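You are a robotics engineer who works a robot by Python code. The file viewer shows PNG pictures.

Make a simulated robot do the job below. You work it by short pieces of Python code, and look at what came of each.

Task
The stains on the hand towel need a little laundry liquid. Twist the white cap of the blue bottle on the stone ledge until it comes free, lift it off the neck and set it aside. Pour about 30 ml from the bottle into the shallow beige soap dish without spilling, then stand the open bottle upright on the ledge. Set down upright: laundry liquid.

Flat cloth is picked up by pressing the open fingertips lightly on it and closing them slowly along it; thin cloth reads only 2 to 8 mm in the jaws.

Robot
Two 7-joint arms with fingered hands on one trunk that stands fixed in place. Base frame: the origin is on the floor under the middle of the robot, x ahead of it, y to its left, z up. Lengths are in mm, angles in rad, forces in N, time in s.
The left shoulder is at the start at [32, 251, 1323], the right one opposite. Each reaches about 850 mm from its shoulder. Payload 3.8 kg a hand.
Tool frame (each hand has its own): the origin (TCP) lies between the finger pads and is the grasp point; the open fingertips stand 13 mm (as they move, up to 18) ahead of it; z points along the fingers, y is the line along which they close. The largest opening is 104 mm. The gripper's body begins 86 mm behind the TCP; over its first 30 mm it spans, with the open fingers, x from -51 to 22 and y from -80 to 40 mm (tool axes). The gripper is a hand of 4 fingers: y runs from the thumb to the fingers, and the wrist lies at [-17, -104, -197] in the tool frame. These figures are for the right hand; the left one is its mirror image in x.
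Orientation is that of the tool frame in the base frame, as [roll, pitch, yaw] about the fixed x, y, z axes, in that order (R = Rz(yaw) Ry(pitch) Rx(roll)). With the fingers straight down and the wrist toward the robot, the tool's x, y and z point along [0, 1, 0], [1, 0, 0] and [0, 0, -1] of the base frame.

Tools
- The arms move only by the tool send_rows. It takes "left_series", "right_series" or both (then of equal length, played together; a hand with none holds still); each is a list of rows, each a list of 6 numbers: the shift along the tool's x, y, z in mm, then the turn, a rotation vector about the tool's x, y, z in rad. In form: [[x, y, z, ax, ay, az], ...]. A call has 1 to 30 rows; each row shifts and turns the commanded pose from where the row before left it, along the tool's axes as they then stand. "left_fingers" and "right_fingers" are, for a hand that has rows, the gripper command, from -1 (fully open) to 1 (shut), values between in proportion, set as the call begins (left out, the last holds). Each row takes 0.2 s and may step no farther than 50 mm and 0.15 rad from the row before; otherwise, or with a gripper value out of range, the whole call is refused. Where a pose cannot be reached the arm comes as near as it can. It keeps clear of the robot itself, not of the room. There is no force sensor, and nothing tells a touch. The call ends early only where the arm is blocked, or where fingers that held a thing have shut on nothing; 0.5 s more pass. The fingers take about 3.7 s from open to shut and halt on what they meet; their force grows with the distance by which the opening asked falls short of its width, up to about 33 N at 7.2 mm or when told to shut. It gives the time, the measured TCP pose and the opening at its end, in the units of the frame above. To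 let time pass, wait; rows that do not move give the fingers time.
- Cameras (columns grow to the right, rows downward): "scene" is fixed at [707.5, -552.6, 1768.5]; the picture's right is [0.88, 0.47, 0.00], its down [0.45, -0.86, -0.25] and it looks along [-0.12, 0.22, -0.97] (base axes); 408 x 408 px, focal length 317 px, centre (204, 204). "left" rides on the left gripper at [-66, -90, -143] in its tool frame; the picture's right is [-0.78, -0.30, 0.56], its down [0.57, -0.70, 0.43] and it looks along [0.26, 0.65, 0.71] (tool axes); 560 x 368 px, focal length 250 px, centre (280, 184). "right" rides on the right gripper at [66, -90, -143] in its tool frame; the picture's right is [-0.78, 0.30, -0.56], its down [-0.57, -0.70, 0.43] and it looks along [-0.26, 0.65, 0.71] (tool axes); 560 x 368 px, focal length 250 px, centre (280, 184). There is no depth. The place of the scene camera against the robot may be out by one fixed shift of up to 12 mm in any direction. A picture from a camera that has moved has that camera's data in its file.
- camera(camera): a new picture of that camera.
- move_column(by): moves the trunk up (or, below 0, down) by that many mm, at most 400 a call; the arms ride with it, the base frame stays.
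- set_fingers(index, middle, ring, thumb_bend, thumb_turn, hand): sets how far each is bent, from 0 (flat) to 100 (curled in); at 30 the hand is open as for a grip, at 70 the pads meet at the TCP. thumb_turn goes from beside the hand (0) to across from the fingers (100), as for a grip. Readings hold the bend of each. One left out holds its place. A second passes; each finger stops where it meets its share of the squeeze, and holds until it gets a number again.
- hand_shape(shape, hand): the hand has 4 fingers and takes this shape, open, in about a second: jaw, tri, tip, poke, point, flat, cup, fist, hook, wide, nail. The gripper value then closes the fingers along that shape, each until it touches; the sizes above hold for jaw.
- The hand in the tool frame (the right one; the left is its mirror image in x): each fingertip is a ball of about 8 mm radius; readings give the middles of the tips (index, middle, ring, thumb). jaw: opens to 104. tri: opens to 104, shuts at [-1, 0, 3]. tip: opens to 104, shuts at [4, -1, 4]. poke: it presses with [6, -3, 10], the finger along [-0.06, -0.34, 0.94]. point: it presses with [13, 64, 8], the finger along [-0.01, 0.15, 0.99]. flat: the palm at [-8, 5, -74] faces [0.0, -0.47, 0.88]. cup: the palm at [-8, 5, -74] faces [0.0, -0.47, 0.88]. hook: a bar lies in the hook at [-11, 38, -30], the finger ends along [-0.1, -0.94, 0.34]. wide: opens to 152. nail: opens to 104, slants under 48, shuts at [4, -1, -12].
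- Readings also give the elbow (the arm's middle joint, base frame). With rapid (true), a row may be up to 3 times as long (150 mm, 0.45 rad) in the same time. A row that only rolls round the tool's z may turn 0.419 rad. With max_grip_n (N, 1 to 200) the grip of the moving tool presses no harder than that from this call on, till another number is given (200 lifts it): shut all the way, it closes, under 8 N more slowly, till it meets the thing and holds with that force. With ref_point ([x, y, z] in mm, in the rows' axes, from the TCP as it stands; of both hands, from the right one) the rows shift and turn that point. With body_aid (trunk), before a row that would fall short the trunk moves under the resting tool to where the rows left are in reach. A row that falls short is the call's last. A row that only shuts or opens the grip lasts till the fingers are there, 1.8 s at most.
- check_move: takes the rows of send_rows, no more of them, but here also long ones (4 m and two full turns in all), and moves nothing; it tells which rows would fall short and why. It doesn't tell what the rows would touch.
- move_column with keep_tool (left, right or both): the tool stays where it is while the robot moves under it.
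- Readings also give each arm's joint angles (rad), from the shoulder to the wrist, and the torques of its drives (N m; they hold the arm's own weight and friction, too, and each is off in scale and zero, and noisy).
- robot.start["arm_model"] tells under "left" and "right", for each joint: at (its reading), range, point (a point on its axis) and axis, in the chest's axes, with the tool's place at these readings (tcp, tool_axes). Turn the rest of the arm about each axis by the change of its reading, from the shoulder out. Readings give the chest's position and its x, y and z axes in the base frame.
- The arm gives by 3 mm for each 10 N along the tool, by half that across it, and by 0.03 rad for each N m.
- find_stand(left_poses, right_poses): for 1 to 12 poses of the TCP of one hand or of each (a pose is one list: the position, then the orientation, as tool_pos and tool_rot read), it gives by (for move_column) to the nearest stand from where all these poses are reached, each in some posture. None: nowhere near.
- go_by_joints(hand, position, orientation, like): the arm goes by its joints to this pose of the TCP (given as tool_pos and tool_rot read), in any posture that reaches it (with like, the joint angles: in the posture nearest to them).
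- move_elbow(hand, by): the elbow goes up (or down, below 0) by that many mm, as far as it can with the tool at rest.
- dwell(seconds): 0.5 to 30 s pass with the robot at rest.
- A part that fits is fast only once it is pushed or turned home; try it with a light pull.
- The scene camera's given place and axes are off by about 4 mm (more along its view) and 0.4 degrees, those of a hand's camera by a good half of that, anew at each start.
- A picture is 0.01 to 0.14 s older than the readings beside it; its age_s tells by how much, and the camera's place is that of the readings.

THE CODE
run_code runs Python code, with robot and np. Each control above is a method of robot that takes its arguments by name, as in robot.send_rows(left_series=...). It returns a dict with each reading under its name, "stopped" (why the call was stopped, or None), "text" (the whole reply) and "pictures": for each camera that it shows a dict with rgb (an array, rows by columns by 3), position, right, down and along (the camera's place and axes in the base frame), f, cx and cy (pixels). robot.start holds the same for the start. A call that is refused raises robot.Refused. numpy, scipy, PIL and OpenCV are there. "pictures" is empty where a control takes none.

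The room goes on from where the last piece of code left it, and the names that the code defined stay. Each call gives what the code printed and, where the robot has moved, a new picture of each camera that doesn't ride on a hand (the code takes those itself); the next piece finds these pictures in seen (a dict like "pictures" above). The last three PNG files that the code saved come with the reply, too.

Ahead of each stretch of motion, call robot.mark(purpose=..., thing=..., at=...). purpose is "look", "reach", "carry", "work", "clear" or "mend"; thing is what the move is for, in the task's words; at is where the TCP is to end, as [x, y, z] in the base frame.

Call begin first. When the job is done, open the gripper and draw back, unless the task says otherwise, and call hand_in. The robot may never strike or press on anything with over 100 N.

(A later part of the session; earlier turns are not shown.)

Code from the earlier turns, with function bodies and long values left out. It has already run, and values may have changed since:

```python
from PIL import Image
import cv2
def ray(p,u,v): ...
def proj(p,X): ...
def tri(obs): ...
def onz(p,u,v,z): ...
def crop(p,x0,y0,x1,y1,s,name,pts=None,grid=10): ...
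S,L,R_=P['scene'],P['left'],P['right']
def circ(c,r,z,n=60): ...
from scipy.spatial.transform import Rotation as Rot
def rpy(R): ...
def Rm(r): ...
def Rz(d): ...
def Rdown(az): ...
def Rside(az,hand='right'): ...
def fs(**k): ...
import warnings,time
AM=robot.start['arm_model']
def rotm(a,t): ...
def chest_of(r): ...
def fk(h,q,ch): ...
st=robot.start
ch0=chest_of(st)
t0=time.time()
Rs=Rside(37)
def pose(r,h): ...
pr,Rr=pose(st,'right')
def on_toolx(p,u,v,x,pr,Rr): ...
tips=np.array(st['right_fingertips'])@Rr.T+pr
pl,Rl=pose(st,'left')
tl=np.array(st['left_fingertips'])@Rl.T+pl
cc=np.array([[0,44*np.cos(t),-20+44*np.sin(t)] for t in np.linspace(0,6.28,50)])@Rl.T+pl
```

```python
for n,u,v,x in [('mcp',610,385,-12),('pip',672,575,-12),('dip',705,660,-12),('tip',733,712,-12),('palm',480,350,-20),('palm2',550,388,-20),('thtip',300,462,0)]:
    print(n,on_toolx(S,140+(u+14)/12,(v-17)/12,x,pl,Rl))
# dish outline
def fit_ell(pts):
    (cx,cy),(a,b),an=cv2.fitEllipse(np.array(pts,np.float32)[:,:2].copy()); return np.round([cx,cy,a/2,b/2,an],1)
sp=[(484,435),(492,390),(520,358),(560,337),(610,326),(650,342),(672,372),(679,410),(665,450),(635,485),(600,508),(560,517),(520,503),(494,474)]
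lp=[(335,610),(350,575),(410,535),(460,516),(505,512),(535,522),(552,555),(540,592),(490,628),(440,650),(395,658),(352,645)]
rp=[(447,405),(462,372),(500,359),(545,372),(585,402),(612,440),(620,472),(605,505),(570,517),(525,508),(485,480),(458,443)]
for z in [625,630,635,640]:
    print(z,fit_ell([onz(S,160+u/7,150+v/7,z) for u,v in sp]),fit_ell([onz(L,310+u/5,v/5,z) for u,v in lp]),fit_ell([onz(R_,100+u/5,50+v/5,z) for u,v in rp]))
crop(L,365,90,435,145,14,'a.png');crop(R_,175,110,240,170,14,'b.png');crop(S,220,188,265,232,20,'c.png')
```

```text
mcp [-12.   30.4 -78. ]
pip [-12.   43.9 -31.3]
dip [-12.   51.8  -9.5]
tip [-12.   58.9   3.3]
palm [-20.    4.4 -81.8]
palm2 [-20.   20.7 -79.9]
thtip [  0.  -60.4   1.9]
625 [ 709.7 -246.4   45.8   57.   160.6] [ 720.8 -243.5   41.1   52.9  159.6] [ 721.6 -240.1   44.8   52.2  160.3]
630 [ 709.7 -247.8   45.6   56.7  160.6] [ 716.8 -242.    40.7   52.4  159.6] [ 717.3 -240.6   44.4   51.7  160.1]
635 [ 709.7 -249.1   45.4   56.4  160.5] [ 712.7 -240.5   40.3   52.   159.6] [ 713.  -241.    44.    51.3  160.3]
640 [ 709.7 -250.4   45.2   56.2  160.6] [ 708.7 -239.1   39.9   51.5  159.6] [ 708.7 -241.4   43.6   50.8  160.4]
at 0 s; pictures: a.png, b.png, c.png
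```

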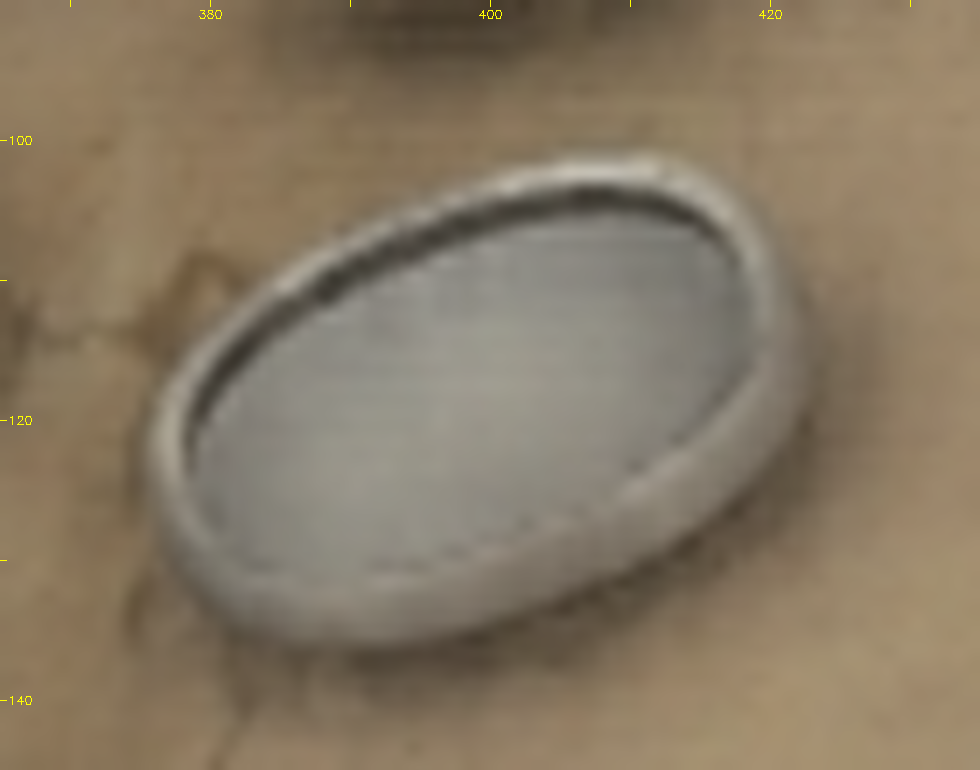

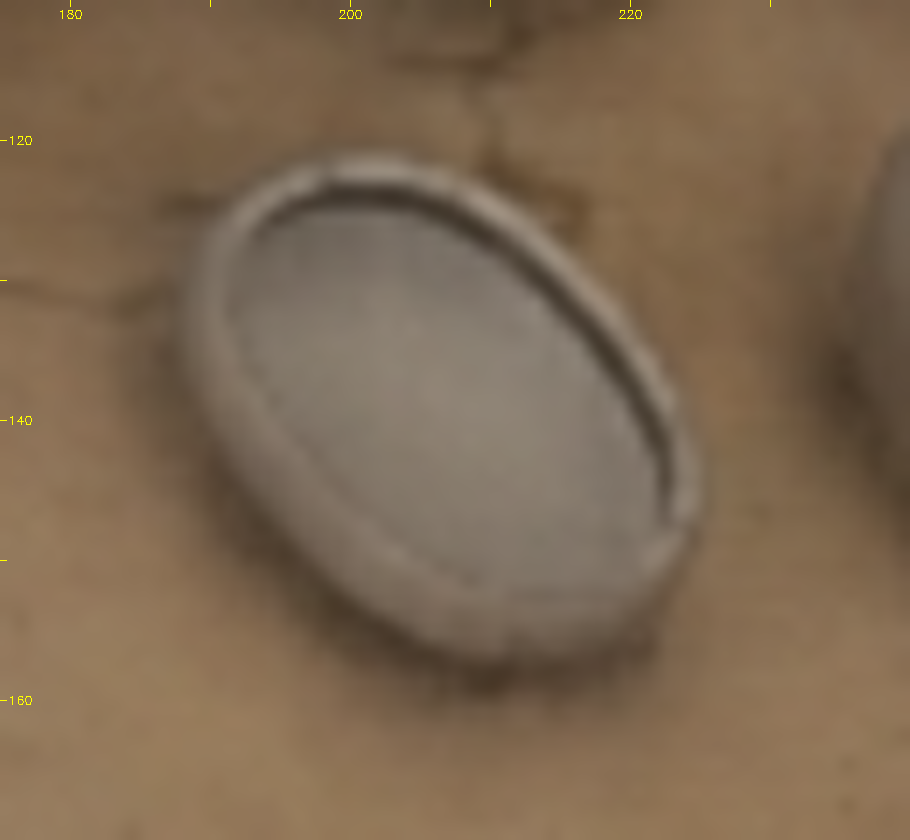

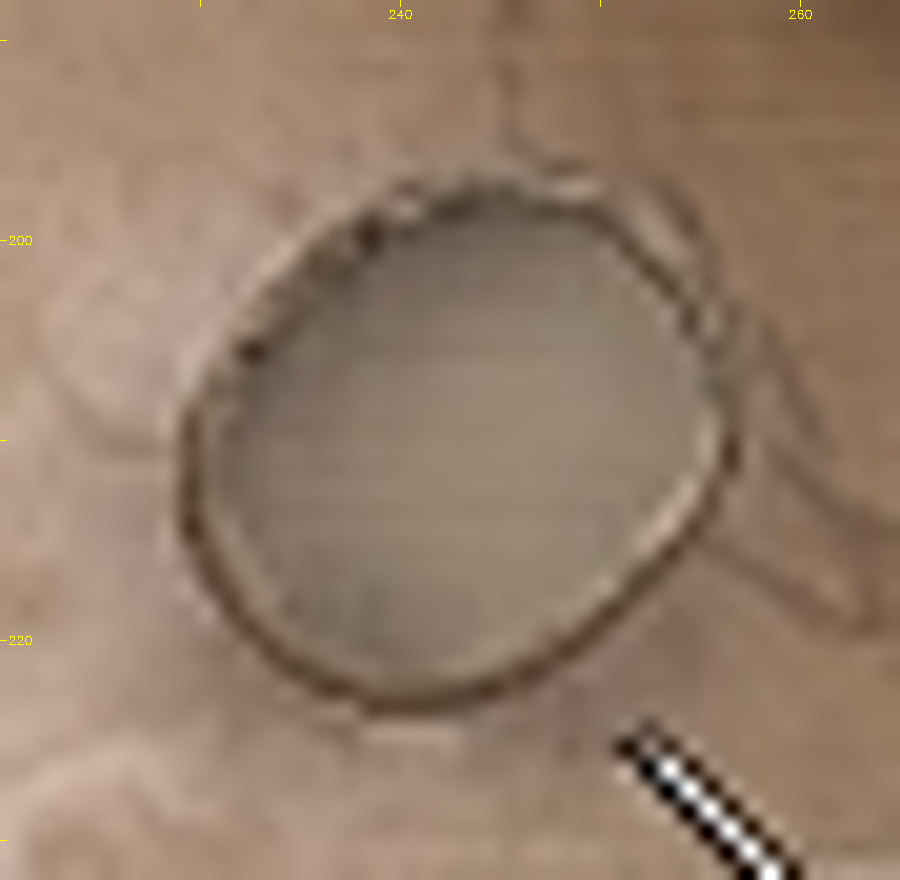

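```python
def chest_at(by):
    sx=np.interp(-by,[0,200,300,400],[32,48,86,126]); pitch=np.interp(-by,[0,200,300,400],[0.033,0.07,0.16,0.25])
    R=rotm([0,1,0],pitch); return np.array([sx-17.5,-0.7,1322.8+by]),R
def ik(h,p,R,q0,ch,it=60,elbow_w=0.0):
    q=np.array(q0,float);rg=np.array(AM[h]['range']);mid=rg.mean(1);hw=(rg[:,1]-rg[:,0])/2
    for k in range(it):
        pp,RR,pts,axs=fk(h,q,ch)
        e=np.r_[(p-pp)/300,Rot.from_matrix(R@RR.T).as_rotvec()]
        J=np.vstack([np.cross(axs,pp-pts).T/300,axs.T])
        u=(q-mid)/hw
        w=np.ones(7)
        for _ in range(2):
            Jw=J*w;Ji=(Jw.T*w[:,None])@np.linalg.inv(Jw@Jw.T+1e-4*np.eye(6))
            g=-0.05*np.sign(u)*np.clip(np.abs(u)-0.8,0,1)/0.2*w
            dq=Ji@e+(np.eye(7)-Ji@J)@g*(k<it-5)
            bad=((q+dq>rg[:,1])&(dq>0)&(q>=rg[:,1]-1e-6))|((q+dq<rg[:,0])&(dq<0)&(q<=rg[:,0]+1e-6))
            if not bad.any():break
            w[bad]=0
        n=np.abs(dq).max()
        if n>0.2:dq*=0.2/n
        q=np.clip(q+dq,rg[:,0],rg[:,1])
        if n<1e-4:break
    pp,RR,pts,axs=fk(h,q,ch)
    return q,np.linalg.norm(p-pp),np.linalg.norm(Rot.from_matrix(R@RR.T).as_rotvec()),pts
def interp(p0,R0,p1,R1,s):
    return p0+(p1-p0)*s,R0@Rot.from_rotvec(Rot.from_matrix(R0.T@R1).as_rotvec()*s).as_matrix()
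def track(h,q,ch,p1,R1,n=6,it=12):
    p0,R0=fk(h,q,ch)[:2]
    for s in np.linspace(0,1,n+1)[1:]:
        q,ep,er,pts=ik(h,*interp(p0,R0,np.array(p1,float),R1,s),q,ch,it)
    return q,ep,er,pts
np.set_printoptions(suppress=True,linewidth=170)
for by,T in [(-280,[390,-160,820]),(-280,[390,-160,760]),(-230,[390,-160,790])]:
    ch=chest_at(by);print(by,T)
    q0,ep,er,pts=track('left',np.array(st['left_joint angles']),ch,T,Rdown(-60))
    for seq in [range(-60,-230,-30),range(-30,130,30)]:
        q=q0
        for az in seq:
            q,ep,er,pts=track('left',q,ch,T,Rdown(az),3)
            print(az,q.round(2),round(ep,1),round(er,3),pts[3].round(0),pts[5].round(0))
```

```text
-280 [390, -160, 820]
-60 [ 0.92 -0.18 -0.99  1.87  0.52 -1.71  0.31] 0.0 0.0 [310. 168. 830.] [ 352.  -61. 1017.]
-90 [ 1.02 -0.14 -0.96  1.72  0.94 -1.58 -0.17] 0.0 0.0 [334. 184. 853.] [ 407.  -56. 1017.]
-120 [ 1.15 -0.18 -0.97  1.46  1.3  -1.61 -0.71] 0.0 0.0 [352. 171. 888.] [ 457.  -78. 1017.]
-150 [ 1.33 -0.27 -1.1   1.13  1.61 -1.72 -1.25] 0.0 0.0 [365. 139. 941.] [ 489. -122. 1017.]
-180 [ 1.59 -0.4  -1.46  0.79  2.   -1.8  -1.83] 10.3 0.046 [ 362.   99. 1011.] [ 502. -166. 1017.]
-210 [ 1.64 -0.4  -1.54  0.73  2.   -1.91 -2.1 ] 50.0 0.346 [ 363.   99. 1020.] [ 517. -158. 1015.]
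-30 [ 0.89 -0.27 -1.08  1.88  0.17 -1.92  0.75] 0.0 0.0 [295. 139. 828.] [ 308.  -93. 1017.]
0 [ 1.42 -0.27 -1.46  1.73  0.67 -1.98  1.75] 0.0 0.0 [370. 138. 958.] [ 285. -143. 1017.]
30 [ 1.67 -0.4  -1.62  1.51  1.09 -2.01  2.34] 4.0 0.01 [ 364.   99. 1028.] [ 292. -192. 1017.]
60 [ 1.76 -0.4  -1.66  1.39  1.42 -2.01  2.79] 29.4 0.078 [ 364.   99. 1051.] [ 328. -197. 1023.]
90 [ 1.77 -0.4  -1.68  1.14  1.67 -2.01  3.  ] 50.5 0.154 [ 364.   99. 1056.] [ 403. -196. 1030.]
120 [ 1.82 -0.4  -1.82  0.79  2.01 -2.01  3.  ] 94.8 0.32 [ 363.  100. 1063.] [ 508. -160. 1030.]
-280 [390, -160, 760]
-60 [ 0.73 -0.17 -0.99  1.84  0.38 -1.61  0.18] 0.0 0.0 [268. 173. 790.] [352. -61. 957.]
-90 [ 0.87 -0.13 -0.96  1.68  0.82 -1.53 -0.29] 0.0 0.0 [302. 186. 815.] [407. -56. 957.]
-120 [ 1.01 -0.17 -0.98  1.42  1.19 -1.58 -0.81] 0.0 0.0 [330. 172. 852.] [457. -78. 957.]
-150 [ 1.2  -0.28 -1.1   1.09  1.48 -1.7  -1.34] 0.0 0.0 [350. 137. 905.] [ 489. -122.  957.]
-180 [ 1.46 -0.4  -1.46  0.75  1.86 -1.77 -1.88] 16.0 0.064 [356.  99. 972.] [ 504. -160.  955.]
-210 [ 1.49 -0.4  -1.55  0.72  1.86 -1.88 -2.13] 53.3 0.342 [357.  99. 980.] [ 511. -156.  950.]
-30 [ 0.68 -0.26 -1.08  1.84 -0.01 -1.78  0.63] 0.0 0.0 [247. 145. 786.] [308. -93. 957.]
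0 [ 0.67 -0.39 -1.15  1.7  -0.29 -1.99  1.04] 0.0 0.0 [235. 105. 798.] [ 285. -143.  957.]
30 [ 0.56 -0.4  -1.12  1.61 -0.51 -2.01  1.38] 39.6 0.141 [207. 101. 784.] [ 290. -152.  920.]
60 [ 0.44 -0.4  -1.04  1.58 -0.64 -2.01  1.75] 82.5 0.305 [176. 102. 771.] [ 300. -145.  886.]
90 [ 1.55 -0.4  -1.65  1.12  1.43 -2.01  3.  ] 47.1 0.162 [360.  99. 992.] [ 400. -196.  964.]
120 [ 1.54 -0.4  -1.63  0.75  1.62 -2.01  3.  ] 91.7 0.326 [360.  99. 991.] [ 505. -160.  956.]
-230 [390, -160, 790]
-60 [ 0.68 -0.16 -0.97  1.76  0.38 -1.54  0.13] 0.0 0.0 [247. 176. 838.] [352. -61. 987.]
-90 [ 0.82 -0.12 -0.95  1.6   0.83 -1.47 -0.36] 0.0 0.0 [282. 188. 865.] [407. -56. 987.]
-120 [ 0.97 -0.18 -0.98  1.32  1.19 -1.54 -0.9 ] 0.0 0.0 [311. 170. 904.] [457. -78. 987.]
-150 [ 1.16 -0.31 -1.1   0.95  1.46 -1.69 -1.45] 0.0 0.0 [328. 128. 959.] [ 489. -122.  987.]
-180 [ 1.49 -0.4  -1.71  0.67  2.11 -1.65 -1.97] 23.1 0.119 [ 340.   99. 1036.] [ 503. -146.  983.]
-210 [ 1.4  -0.4  -1.5   0.63  1.76 -1.87 -2.17] 60.4 0.402 [ 336.   99. 1019.] [ 511. -141.  983.]
-30 [ 0.61 -0.24 -1.05  1.77 -0.02 -1.69  0.6 ] 0.0 0.0 [224. 149. 832.] [308. -93. 987.]
0 [ 0.61 -0.37 -1.12  1.64 -0.29 -1.9   1.03] 0.0 0.0 [215. 110. 845.] [ 285. -143.  987.]
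30 [ 0.69 -0.4  -1.17  1.45 -0.27 -2.01  1.54] 28.7 0.096 [229. 100. 861.] [ 299. -172.  962.]
60 [ 1.43 -0.4  -1.69  1.29  1.1  -2.01  2.69] 27.6 0.076 [ 337.   99. 1022.] [ 325. -199.  992.]
90 [ 1.46 -0.4  -1.68  1.16  1.39 -2.01  3.  ] 43.1 0.181 [ 339.   99. 1031.] [ 365. -197.  998.]
120 [ 1.4  -0.4  -1.53  0.73  1.43 -2.01  3.  ] 84.5 0.302 [ 335.   99. 1019.] [ 486. -157.  985.]
at 0 s; pictures: none, as the robot has not moved
```

```python
def fsb(**k):
    try: return robot.find_stand(**k)['by']
    except robot.Refused as e: return None
for tgt in [0,-100,-200,-300,-400]:
    out=[]
    for dz in [0,-300]:
        z=1340+tgt+dz
        lo,hi=600,1100
        for k in range(8):
            m=(lo+hi)/2
            b=fsb(right_poses=[[m,-215,z]+rpy(Rs)])
            if b is None or b<tgt-1: hi=m
            else: lo=m
        out.append(lo)
    print(tgt,out)
def pour_pose(lip,phi,theta,alpha,L=112,rn=19,c=np.zeros(3)):
    R0=Rside(phi-90+alpha); f=np.array([np.cos(np.radians(phi)),np.sin(np.radians(phi)),0])
    lt=c+np.array([L,0,0])+rn*(R0.T@f)
    R=rotm(np.cross([0,0,1],f),np.radians(theta))@R0
    return np.array(lip)-R@lt,R
for by in [-220,-280]:
    ch=chest_at(by)
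    q,ep,er,pts=track('right',np.array(st['right_joint angles']),ch,[606,-402,712],Rside(10),10)
    print(by,'grasp',q.round(2),round(ep,1),pts[3].round(0),pts[5].round(0))
    q2,ep,er,pts=track('right',q,ch,[395,-165,712],Rside(50),10)
    print(by,'hold',q2.round(2),round(ep,1),pts[3].round(0),pts[5].round(0))
    for th,z in [(30,810),(60,750),(75,705),(90,665)]:
        p,R=pour_pose([707,-252,z],60,th,22)
        q,ep,er,pts=track('right',q,ch,p,R,5)
        print(th,p.round(0),q.round(2),round(ep,1),pts[3].round(0),pts[5].round(0),(p+R@[66,-90,-143]).round(0),fsb(right_poses=[p.tolist()+rpy(R)]))
```

```text
0 [754.296875, 654.6875]
-100 [771.875, 672.265625]
-200 [799.21875, 701.5625]
-300 [836.328125, 740.625]
-400 [971.09375, 892.96875]
-220 grasp [ 0.21 -0.04  0.34  1.26  0.56  0.26  0.94] 0.0 [ 123. -247.  786.] [ 394. -333.  695.]
-220 hold [-0.42  0.31 -0.28  1.82  0.52  0.35  1.2 ] 0.0 [ -68. -340.  817.] [ 189. -248.  695.]
30 [ 671. -315.  723.] [ 0.56 -0.3   0.51  0.81  0.4   0.79  0.24] 0.0 [ 222. -169.  836.] [ 485. -194.  696.] [ 556. -181.  765.] -300.0
60 [ 654. -344.  710.] [ 0.45 -0.2   0.4   0.91  0.36  0.75 -0.12] 0.0 [ 196. -196.  815.] [ 461. -236.  682.] [ 546. -199.  718.] -300.0
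75 [ 650. -350.  694.] [ 0.44 -0.15  0.34  0.85  0.33  0.78 -0.3 ] 0.0 [ 194. -212.  812.] [ 454. -248.  668.] [ 542. -205.  683.] -300.0
90 [ 651. -349.  684.] [ 0.44 -0.12  0.32  0.82  0.27  0.78 -0.48] 0.0 [ 195. -219.  811.] [ 451. -253.  661.] [ 540. -209.  654.] -300.0
-280 grasp [ 0.21 -0.19  0.47  1.59  0.42  0.    0.95] 0.0 [ 126. -203.  724.] [ 394. -333.  695.]
-280 hold [-0.51  0.28 -0.2   2.09  0.55  0.19  1.13] 0.0 [ -86. -334.  776.] [ 189. -248.  695.]
30 [ 671. -315.  723.] [ 0.45 -0.39  0.4   1.26  0.64  0.58 -0.05] 0.0 [ 198. -139.  762.] [ 485. -194.  696.] [ 556. -181.  765.] -300.0
60 [ 654. -344.  710.] [ 0.35 -0.23  0.27  1.33  0.68  0.55 -0.44] 0.0 [ 171. -184.  738.] [ 461. -236.  682.] [ 546. -199.  718.] -300.0
75 [ 650. -350.  694.] [ 0.32 -0.15  0.21  1.3   0.67  0.57 -0.62] 0.0 [ 164. -207.  732.] [ 454. -248.  668.] [ 542. -205.  683.] -300.0
90 [ 651. -349.  684.] [ 0.31 -0.12  0.18  1.28  0.61  0.55 -0.79] 0.0 [ 162. -216.  730.] [ 451. -253.  661.] [ 540. -209.  654.] -300.0
at 0 s; pictures: scene
```

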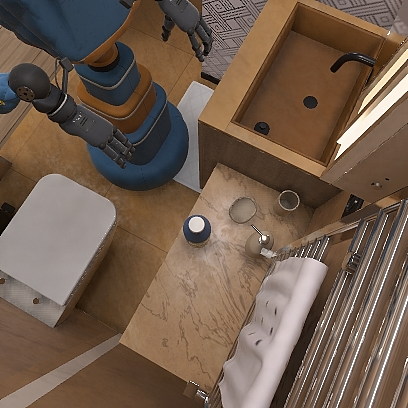

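```python
CMD={h:pose(st,h) for h in ['left','right']}
last=st
def ease(n,a=0.25):
    t=np.linspace(0,1,2001);v=np.clip(np.minimum(t,1-t)/a,0,1);s=np.cumsum(v);s=(s-s[0])/(s[-1]-s[0])
    return np.interp(np.linspace(0,1,n+1)[1:],t,s)
def bez(ps,s):
    ps=[np.array(p,float) for p in ps]
    while len(ps)>1: ps=[a+(b-a)*s for a,b in zip(ps[:-1],ps[1:])]
    return ps[0]
def path(h,p1,R1=None,n=10,via=(),a=0.25):
    p0,R0=CMD[h];R1=R0 if R1 is None else R1
    u=np.linspace(0,1,201);c=np.array([bez([p0,*via,p1],x) for x in u]);d=np.r_[0,np.cumsum(np.linalg.norm(np.diff(c,axis=0),axis=1))]+u*1e-6
    return [(bez([p0,*via,p1],np.interp(s*d[-1],d,u)),interp(p0,R0,p0,R1,s)[1]) for s in ease(n,a)]
def to_rows(h,poses):
    p,R=CMD[h];rows=[]
    for p1,R1 in poses:
        rows.append(np.r_[R.T@(p1-p),Rot.from_matrix(R.T@R1).as_rotvec()].tolist());p,R=p1,R1
    return rows
def show(r,hs=('left','right')):
    print('t',r['t'],'stopped',r['stopped'],'chest',r['chest position'],r['chest axes'][0])
    for h in hs:
        p,R=pose(r,h);pc,Rc=CMD[h]
        print(h,p,'err',(p-pc).round(1),np.degrees(Rot.from_matrix(R@Rc.T).as_rotvec()).round(2),'w',r[h+'_grip_width'],r[h+'_bend'])
        print('   q',r[h+'_joint angles'],'tq',r[h+'_joint torques'],'elb',r[h+'_elbow']);print('   tips',r[h+'_fingertips'])
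def go(left=None,right=None,check=False,quiet=False,**k):
    global last
    a=dict(k)
    if left is not None:a['left_series']=to_rows('left',left)
    if right is not None:a['right_series']=to_rows('right',right)
    if check:
        for n in ['left_series','right_series']:
            if n in a:
                x=np.array(a[n]);print(n,len(x),np.linalg.norm(x[:,:3],axis=1).max().round(1),np.linalg.norm(x[:,3:],axis=1).max().round(3))
        r=robot.check_move(**{n:a[n] for n in a if n.endswith('series')});print(r['text']);return r
    r=robot.send_rows(**a);last=r
    if left is not None:CMD['left']=left[-1]
    if right is not None:CMD['right']=right[-1]
    if not quiet or r['stopped']:show(r)
    if r['stopped']:print(r['text'][:400])
    return r
def snap(c,name=None,s=2):
    p=robot.camera(camera=c)['pictures'][c]
    if name: Image.fromarray(cv2.resize(p['rgb'],None,fx=s,fy=s,interpolation=cv2.INTER_CUBIC)).save(name)
    return p
pL=path('left',[405,-105,935],Rdown(-85),14)
pR=path('right',[485,-434,960],Rside(15),14)
go(pL,pR,check=True)
q,ep,er,pts=track('left',np.array(st['left_joint angles']),ch0,*pL[-1],10);print(q.round(2),ep,pts[3].round(),pts[5].round())
for by in [-80,-160,-250]:
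    q,ep,er,pts=ik('left',*pL[-1],q,chest_at(by));print(q.round(2),ep,pts[3].round(),pts[5].round())
```

```text
left_series 14 13.5 0.141
right_series 14 17.5 0.186
every row is in reach
left fingertips at the last pose, as now bent (base frame): [[397.0, -164.0, 933.0], [420.0, -163.0, 932.0], [444.0, -161.0, 936.0], [399.0, -45.0, 935.0]]
right fingertips at the last pose, as now bent (base frame): [[502.0, -490.0, 973.0], [503.0, -491.0, 950.0], [499.0, -491.0, 926.0], [469.0, -376.0, 961.0]]
[ 0.64  0.   -0.89  1.5   0.81 -1.31 -0.53] 4.198218664359074e-06 [ 231.  230. 1068.] [ 413.    0. 1132.]
[ 0.74 -0.02 -0.85  1.65  0.84 -1.5  -0.4 ] 3.264489521621595e-08 [ 259.  224. 1006.] [ 413.    0. 1132.]
[ 0.9  -0.03 -0.83  1.74  0.94 -1.62 -0.24] 3.613228730957521e-09 [298. 219. 963.] [ 413.    0. 1132.]
[ 1.23  0.   -0.88  1.8   1.16 -1.64 -0.  ] 2.558983275499784e-08 [365. 230. 945.] [ 413.    1. 1132.]
at 0 s; pictures: scene
```

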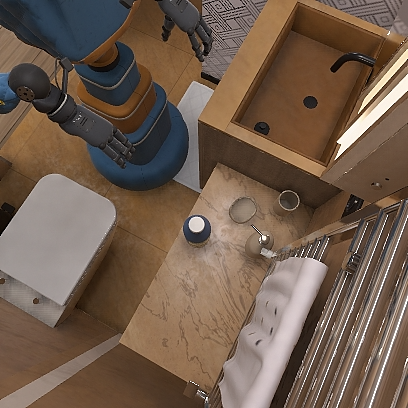

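```python
robot.mark(purpose='reach',thing='blue bottle',at=[606,-402,704])
pL=path('left',[405,-105,940],Rdown(-85),18)
pR=path('right',[485,-434,960],Rside(15),18)
r=go(pL,pR)
if not r['stopped']:
    r=robot.move_column(by=-250,keep_tool='left');last=r
    CMD['right']=(CMD['right'][0]-[0,0,250],CMD['right'][1])
    show(r);print(r['text'][:300])
L1=snap('left','a.png');R1=snap('right','b.png');S1=snap('scene','c.png',3)
```

```text
t 4.8 stopped None chest [14.5, -1.5, 1321.6] [0.9994, 0.0, -0.0335]
left [ 403.3 -103.7  941. ] err [-1.7  1.3  1. ] [-0.19 -0.25 -0.07] w 103.7 [30.0, 30.0, 30.0, 30.0, 98.0]
   q [0.742, 0.091, -1.042, 1.539, 0.915, -1.218, -0.417] tq [14.46, -3.01, 4.76, 5.51, 0.19, 0.73, 0.15] elb [253.4, 254.5, 1086.8]
   tips [[-12.4, 59.2, 3.0], [11.1, 59.9, 4.2], [34.7, 59.7, 0.4], [0.5, -60.1, 1.2]]
right [ 481.6 -434.1  961.3] err [-3.4 -0.1  1.3] [ 0.05  0.   -0.3 ] w 103.6 [30.0, 30.0, 30.0, 30.0, 98.0]
   q [-0.206, 0.106, 0.302, 1.667, 0.946, 0.143, 0.803] tq [4.64, 3.86, 2.03, 7.05, -0.39, 0.9, 0.01] elb [-15.5, -292.6, 1003.2]
   tips [[12.2, 58.8, 2.9], [-11.0, 60.2, 4.6], [-35.3, 59.7, -0.7], [-0.1, -59.8, 0.9]]
t 9.2 stopped None chest [78.1, -0.6, 1072.9] [0.9795, 0.0002, -0.2015]
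left [ 402.2 -103.4  940.3] err [-2.8  1.6  0.3] [-0.01 -0.23 -0.13] w 103.7 [30.0, 30.0, 30.0, 30.0, 98.0]
   q [1.239, -0.065, -0.817, 1.916, 1.094, -1.772, 0.054] tq [13.64, -1.87, 4.56, 2.45, -0.09, 1.07, 0.1] elb [380.9, 211.1, 924.8]
   tips [[-12.4, 59.2, 3.0], [11.1, 59.9, 4.2], [34.7, 59.7, 0.4], [0.5, -60.1, 1.2]]
right [ 484.  -434.4  712. ] err [-1.  -0.4  2. ] [-0.   -0.1  -0.31] w 103.6 [30.0, 30.0, 30.0, 30.0, 98.0]
   q [-0.234, 0.129, 0.298, 1.806, 0.946, 0.199, 0.874] tq [1.81, 3.38, 2.04, 6.21, -0.33, 1.04, 0.08] elb [-14.1, -299.6, 769.8]
   tips [[12.2, 58.8, 2.9], [-11.0, 60.2, 4.6], [-35.3, 59.7, -0.7], [-0.1, -59.8, 0.9]]
t: 9.2
left_tool_pos: [402.2, -103.4, 940.3]
left_tool_rot: [3.141, -0.004, 0.085]
left_grip_width: 103.7
left_shape: jaw
left_bend: [30.0, 30.0, 30.0, 30.0, 98.0]
left_fingertips: [[-12.4, 59.2, 3.0], [11.1, 59.9, 4.2], [34.7, 59.7, 0.4], [0.5, -60.1, 1.2]]
left_joint angles: [1.239, -0.065, -0.817
at 9 s; pictures: scene, a.png, b.png, c.png
```

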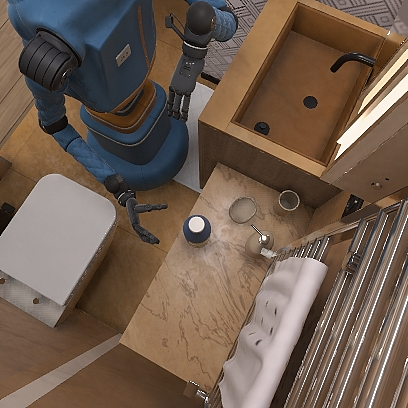

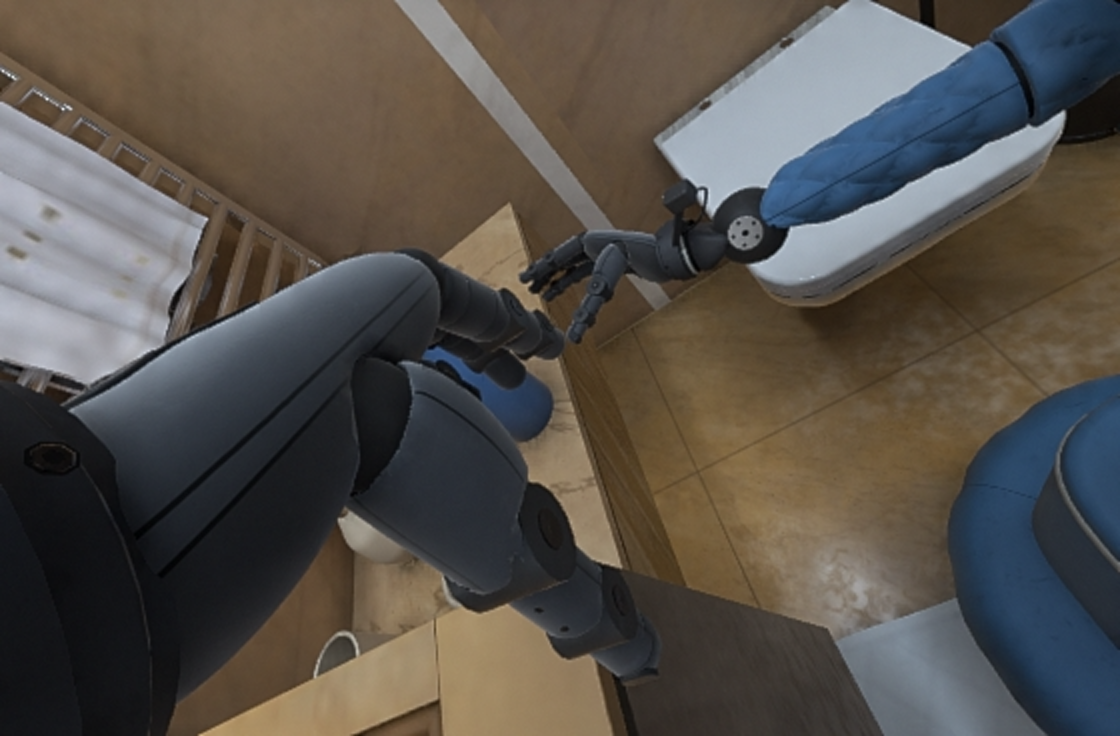

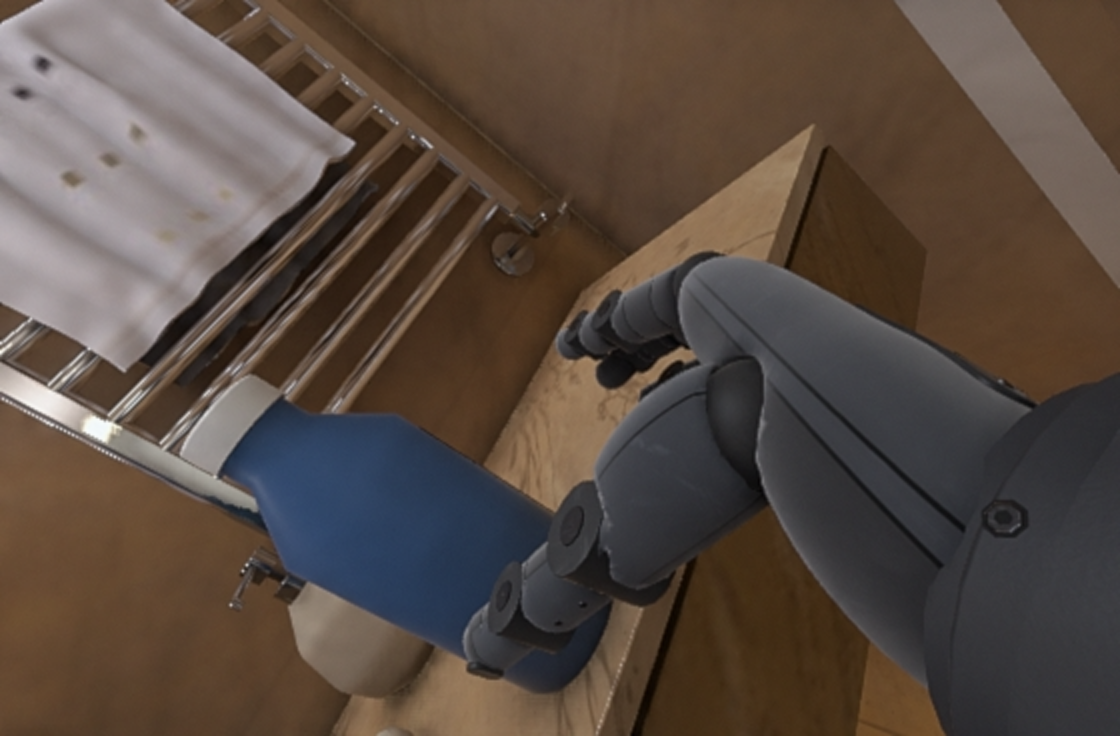

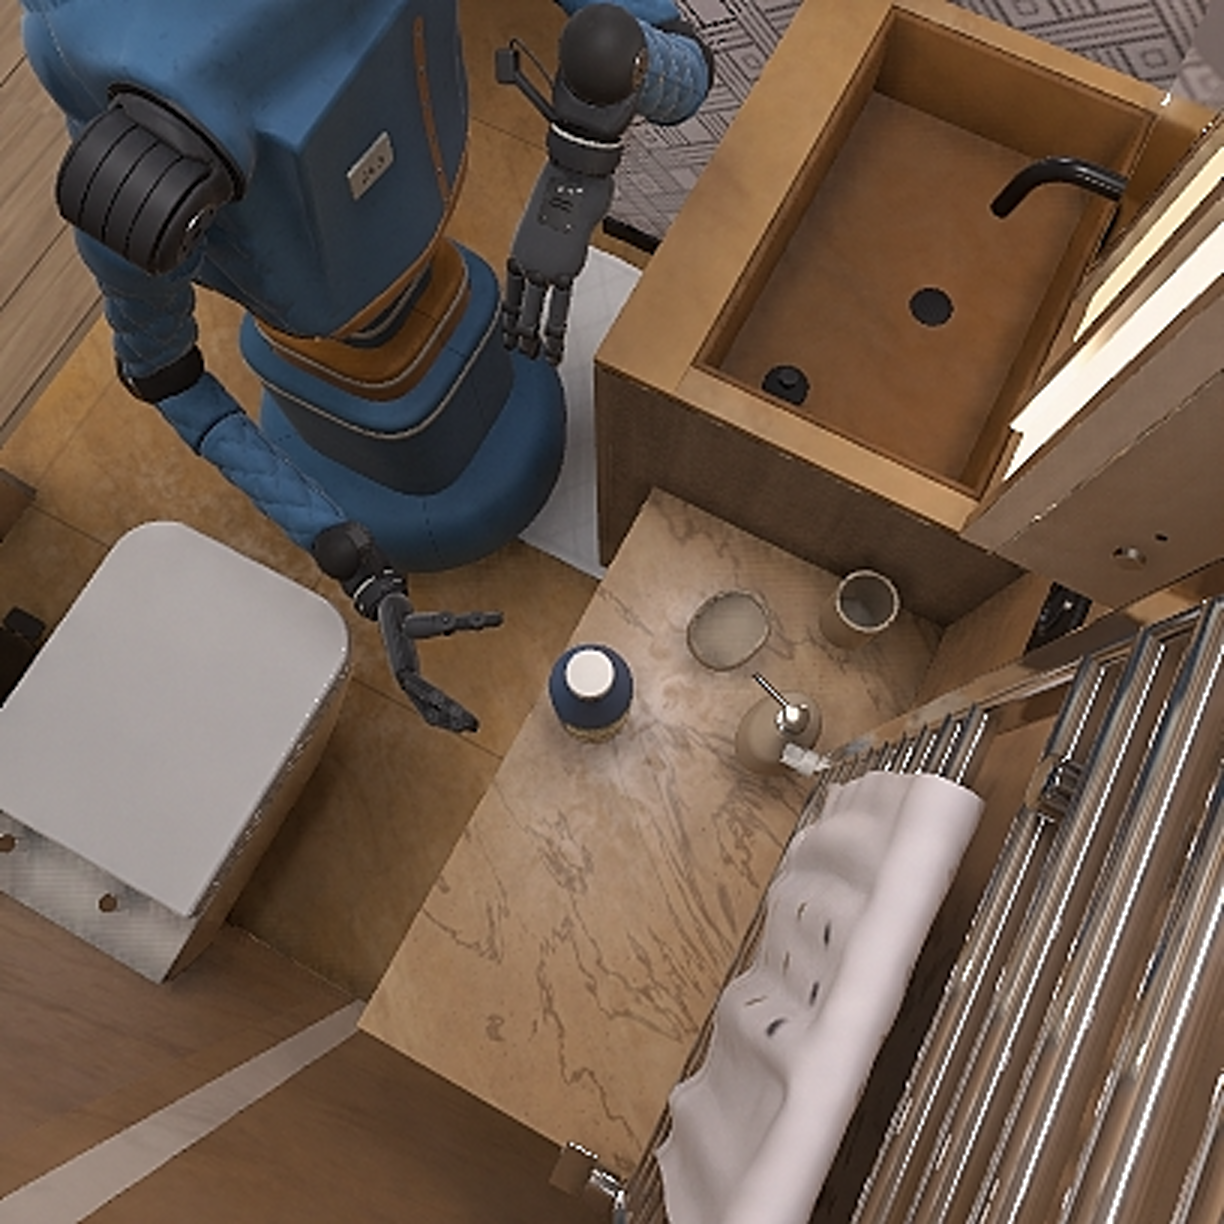

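```python
def rect(p,o,ex,ey,xr,yr,s,name=None,grid=10):
    xs=xr[0]+(np.arange(int((xr[1]-xr[0])*s))+0.5)/s; ys=yr[1]-(np.arange(int((yr[1]-yr[0])*s))+0.5)/s
    X=np.array(o,float)+xs[None,:,None]*np.array(ex,float)+ys[:,None,None]*np.array(ey,float)
    uv=proj(p,X).astype(np.float32)-0.5
    a=cv2.remap(p['rgb'],uv[...,0],uv[...,1],cv2.INTER_CUBIC);raw=a.copy()
    if grid:
        b=a.copy()
        for x in range(int(np.ceil(xr[0]/grid))*grid,int(xr[1]),grid):
            u=int((x-xr[0])*s);cv2.line(b,(u,0),(u,a.shape[0]),(255,255,0),1)
        for y in range(int(np.ceil(yr[0]/grid))*grid,int(yr[1]),grid):
            v=int((yr[1]-y)*s);cv2.line(b,(0,v),(a.shape[1],v),(255,255,0),1)
        a=cv2.addWeighted(a,0.8,b,0.2,0)
        for x in range(int(np.ceil(xr[0]/grid))*grid,int(xr[1]),grid): cv2.putText(a,str(x),(int((x-xr[0])*s)-10,12),0,0.35,(255,255,0),1)
        for y in range(int(np.ceil(yr[0]/grid))*grid,int(yr[1]),grid): cv2.putText(a,str(y),(2,int((yr[1]-y)*s)+4),0,0.35,(255,255,0),1)
    if name:Image.fromarray(a).save(name)
    return a if grid else raw
def side(p,c,xr,zr,s,name=None,grid=10):
    d=np.r_[c[:2],0]-np.r_[p['position'][:2],0];D=np.linalg.norm(d);d/=D;ex=np.cross(d,[0,0,1]);print('ex',ex.round(3),'D',D.round(1),'camz',p['position'][2])
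    return rect(p,np.r_[c[:2],0],ex,[0,0,1],xr,zr,s,name,grid)
B=np.array([606,-402.])
side(R1,B,(-70,70),(570,850),4,'a.png');side(R_,B,(-70,70),(530,890),3,'b.png');side(L,B,(-70,70),(530,890),3,'c.png')
print('ledge far corner',tri([(R1,813/2,124/2),(L1,511/2,202/2),(R_,700/2,601/2),(S,358/3,1027/3)]))
for z in [608,612,616]: print(z,onz(R1,595/2,735/2,z),onz(R1,637/2,615/2,z),onz(R1,770/2,260/2,z),onz(R1,813/2,124/2,z),onz(L1,617/2,560/2,z),onz(L1,511/2,202/2,z),onz(L,310+1250/5,480/5,z))
TQ0=last
```

```text
ex [-0.058 -0.998  0.   ] D 285.6 camz 776.6
ex [-0.304 -0.953  0.   ] D 377.1 camz 1173.8
ex [-0.697 -0.717  0.   ] D 462.4 camz 1180.0
ledge far corner (array([ 544.4, -850.3,  607.5]), [2.0, 3.4, 4.4, 5.2])
608 [ 547.2 -361.9  608. ] [ 547.8 -416.2  608. ] [ 541.  -672.4  608. ] [ 547.  -852.2  608. ] [ 546.5 -176.2  608. ] [ 541.2 -843.6  608. ] [ 543.5 -467.3  608. ]
612 [ 541.8 -362.4  612. ] [ 542.4 -415.4  612. ] [ 535.8 -665.6  612. ] [ 541.6 -841.1  612. ] [ 544.7 -174.9  612. ] [ 539.4 -836.6  612. ] [ 541.6 -464.5  612. ]
616 [ 536.4 -363.   616. ] [ 537.  -414.7  616. ] [ 530.6 -658.8  616. ] [ 536.2 -830.1  616. ] [ 542.9 -173.5  616. ] [ 537.7 -829.7  616. ] [ 539.7 -461.8  616. ]
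at 9 s; pictures: a.png, b.png, c.png
```

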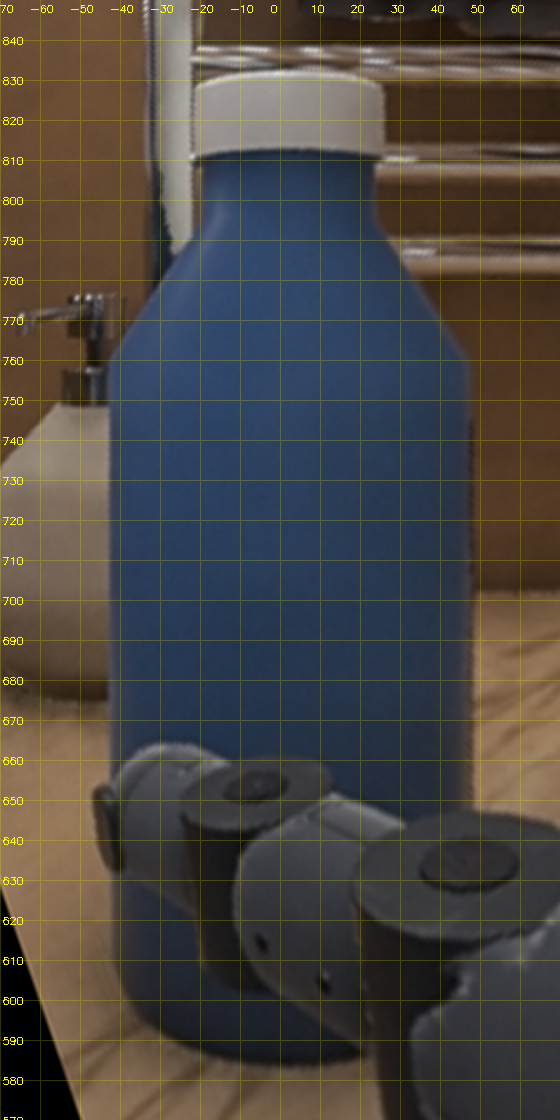

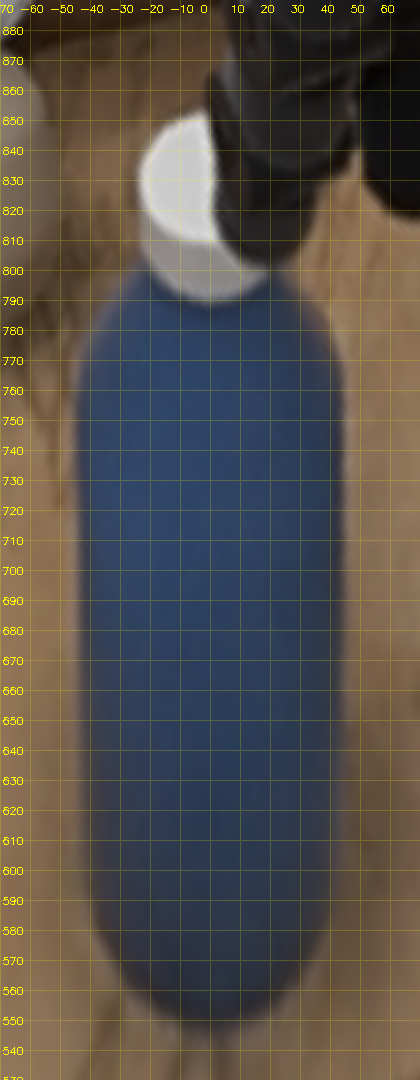

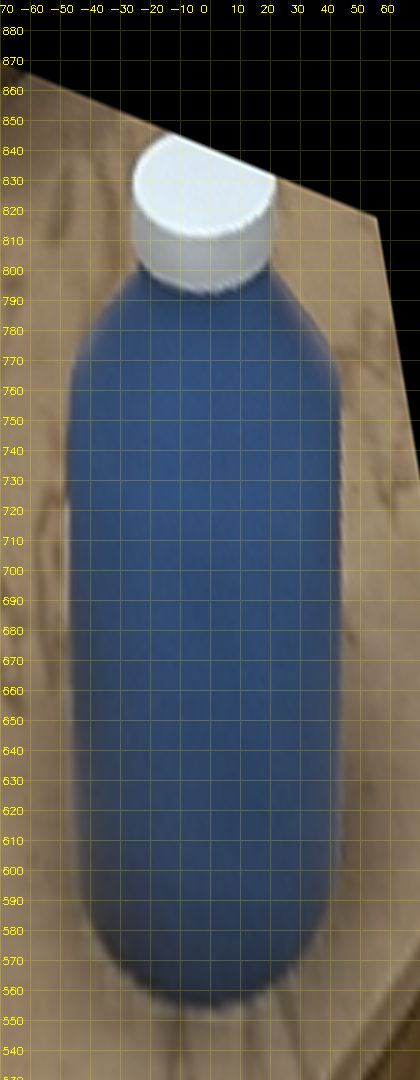

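```python
CMD['right']=pose(last,'right');CMD['left']=pose(last,'left')
r=robot.hand_shape(shape='wide',hand='right');print(r['right_fingertips'],r['right_bend'],r['t'])
B=np.array([606.5,-403.5])
G=np.r_[B,703]-1.0*Rside(15)[:,2]
r=go(right=path('right',G,Rside(15),7,a=0.35))
R2=snap('right','a.png');S2=snap('scene')
crop(S2,140,180,240,280,9,'b.png',np.array(r['right_fingertips'])@pose(r,'right')[1].T+pose(r,'right')[0])
side(R2,B,(-70,70),(640,850),4,'c.png')
TQ1=r
```

```text
[[15.0, 81.5, -13.4], [-10.8, 82.3, -12.3], [-36.9, 80.4, -14.6], [0.7, -84.0, -14.1]] [14.0, 17.0, 14.0, 0.0, 96.0] 10.1
t 12.0 stopped None chest [78.7, -1.3, 1072.9] [0.9794, 0.0002, -0.2021]
left [ 404.2 -104.7  940.3] err [ 2.  -1.3  0. ] [0. 0. 0.] w 103.7 [30.0, 30.0, 30.0, 30.0, 98.0]
   q [1.237, -0.065, -0.817, 1.916, 1.093, -1.772, 0.056] tq [14.23, -2.53, 4.66, 2.69, 0.0, 0.99, 0.11] elb [381.5, 209.0, 924.5]
   tips [[-12.4, 59.2, 3.0], [11.1, 59.9, 4.2], [34.7, 59.7, 0.4], [0.5, -60.1, 1.2]]
right [ 605.6 -403.7  702.2] err [ 0.1  0.1 -0.8] [ 0.1  -0.19  0.22] w 151.8 [14.0, 16.0, 13.0, 0.0, 96.0]
   q [0.138, 0.056, 0.258, 1.513, 0.887, 0.161, 0.763] tq [6.59, 1.57, 0.84, 7.05, -0.37, 0.81, -0.04] elb [103.7, -275.3, 747.2]
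   tips [[15.3, 81.8, -14.7], [-10.7, 83.9, -13.3], [-36.6, 83.9, -17.4], [0.7, -84.0, -14.1]]
ex [-0.281 -0.96   0.   ] D 170.2 camz 766.0
at 12 s; pictures: scene, a.png, b.png, c.png
```

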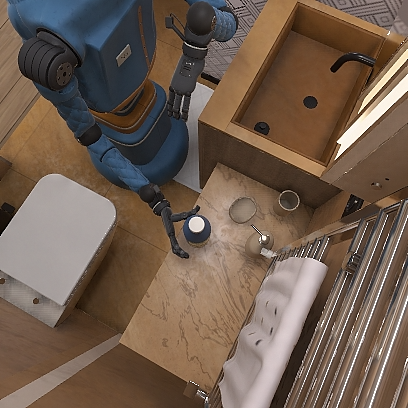

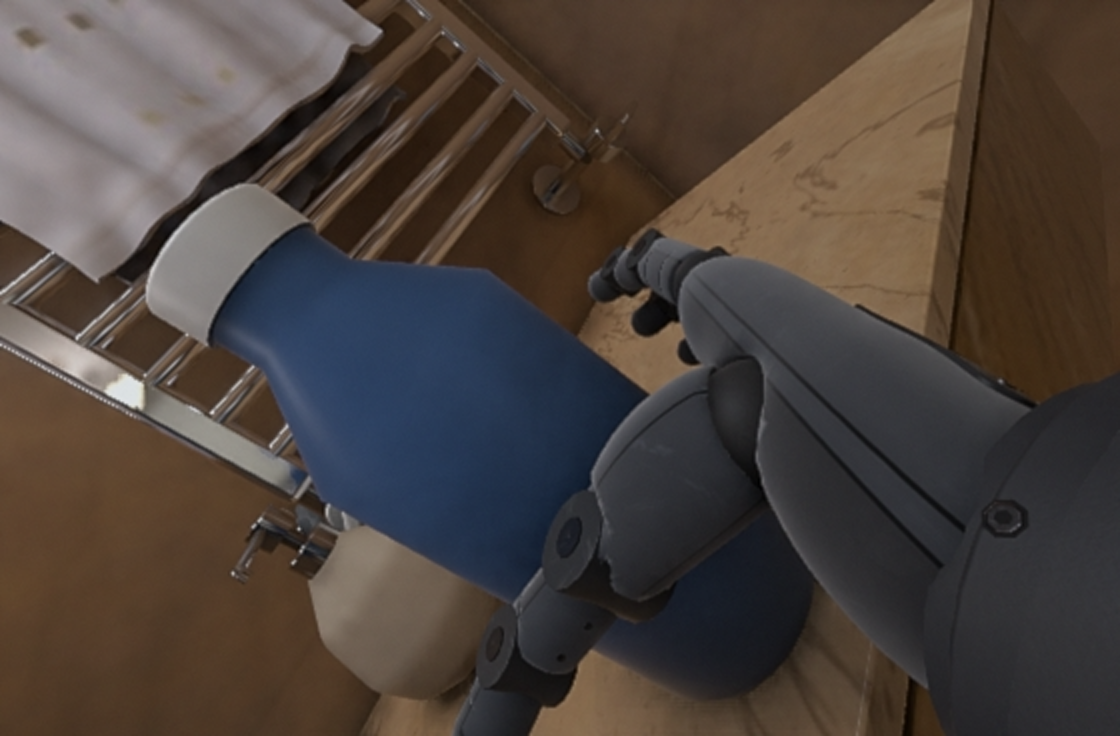

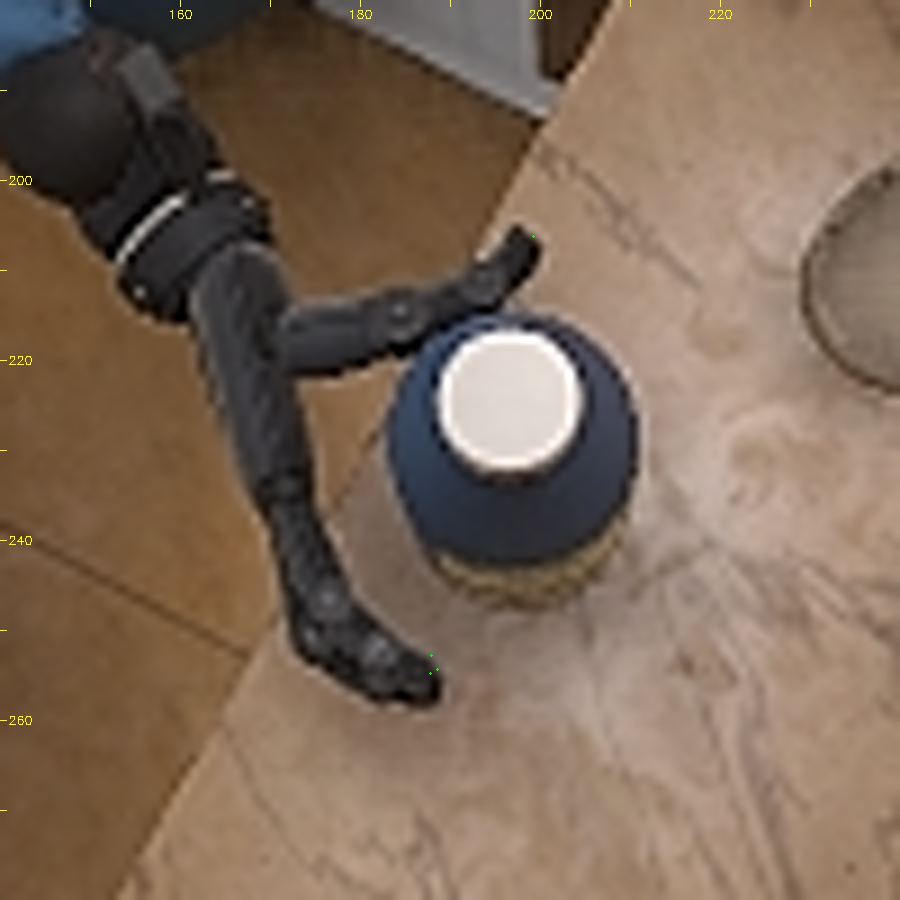

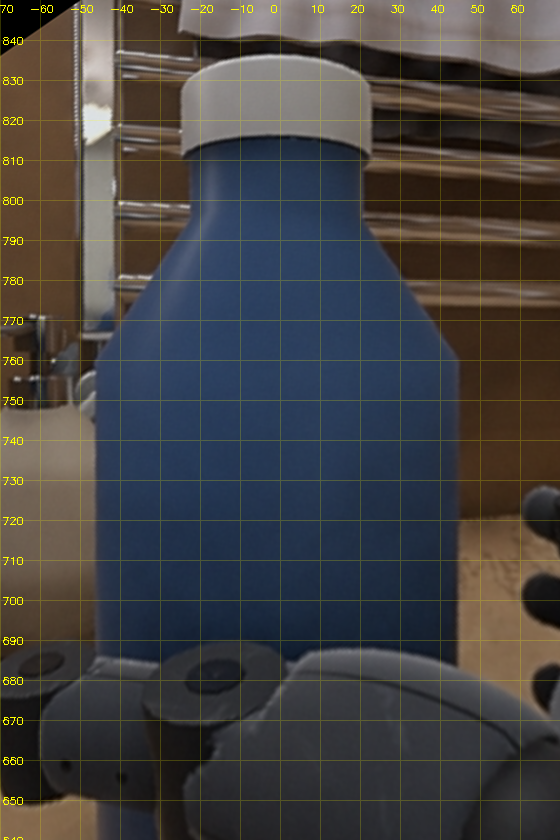

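```python
def hold(h,n): return [CMD[h]]*n
r=go(right=hold('right',1),right_fingers=1)
R3=snap('right','a.png');S3=snap('scene')
crop(S3,140,180,240,280,9,'b.png',np.array(r['right_fingertips'])@pose(r,'right')[1].T+pose(r,'right')[0])
side(R3,B,(-70,70),(640,850),4,'c.png')
print(r['text'])
```

```text
t 15.2 stopped None chest [78.6, -1.2, 1072.9] [0.9794, 0.0002, -0.202]
left [ 404.2 -104.6  940.3] err [ 2.  -1.2  0. ] [0. 0. 0.] w 103.7 [30.0, 30.0, 30.0, 30.0, 98.0]
   q [1.237, -0.065, -0.817, 1.916, 1.093, -1.772, 0.056] tq [14.17, -2.22, 5.14, 2.66, -0.03, 1.0, 0.1] elb [381.5, 209.0, 924.5]
   tips [[-12.4, 59.2, 3.0], [11.1, 59.9, 4.2], [34.7, 59.7, 0.4], [0.5, -60.1, 1.2]]
right [ 605.2 -403.7  702.4] err [-0.3  0.1 -0.6] [ 0.21 -0.17  0.1 ] w 80.5 [42.0, 42.0, 41.0, 36.0, 98.0]
   q [0.136, 0.052, 0.26, 1.515, 0.887, 0.159, 0.761] tq [6.62, 2.41, 0.55, 6.41, -0.27, 0.81, 0.04] elb [102.5, -272.4, 749.1]
   tips [[10.8, 44.1, 3.9], [-10.6, 44.3, 3.9], [-33.7, 45.0, -0.3], [0.3, -54.6, 2.5]]
ex [-0.281 -0.96   0.   ] D 170.6 camz 766.2
t: 15.2
left_tool_pos: [404.2, -104.6, 940.3]
left_tool_rot: [3.141, -0.004, 0.085]
left_grip_width: 103.7
left_shape: jaw
left_bend: [30.0, 30.0, 30.0, 30.0, 98.0]
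left_fingertips: [[-12.4, 59.2, 3.0], [11.1, 59.9, 4.2], [34.7, 59.7, 0.4], [0.5, -60.1, 1.2]]
left_joint angles: [1.237, -0.065, -0.817, 1.916, 1.093, -1.772, 0.056]
left_joint torques: [14.17, -2.22, 5.14, 2.66, -0.03, 1.0, 0.1]
left_elbow: [381.5, 209.0, 924.5]
right_tool_pos: [605.2, -403.7, 702.4]
right_tool_rot: [-0.621, -1.566, -2.257]
right_grip_width: 80.5
right_shape: wide
right_bend: [42.0, 42.0, 41.0, 36.0, 98.0]
right_fingertips: [[10.8, 44.1, 3.9], [-10.6, 44.3, 3.9], [-33.7, 45.0, -0.3], [0.3, -54.6, 2.5]]
right_joint angles: [0.136, 0.052, 0.26, 1.515, 0.887, 0.159, 0.761]
right_joint torques: [6.62, 2.41, 0.55, 6.41, -0.27, 0.81, 0.04]
right_elbow: [102.5, -272.4, 749.1]
right joints allow a turn about the tool's z of: [0.0, -4.363]
trunk travel left (down, up): [-223.0, 533.0]
chest position: [78.6, -1.2, 1072.9]
chest axes: [[0.9794, 0.0002, -0.202], [0.0, 1.0, 0.0009], [0.202, -0.0009, 0.9794]]
at 15 s; pictures: scene, a.png, b.png, c.png
```

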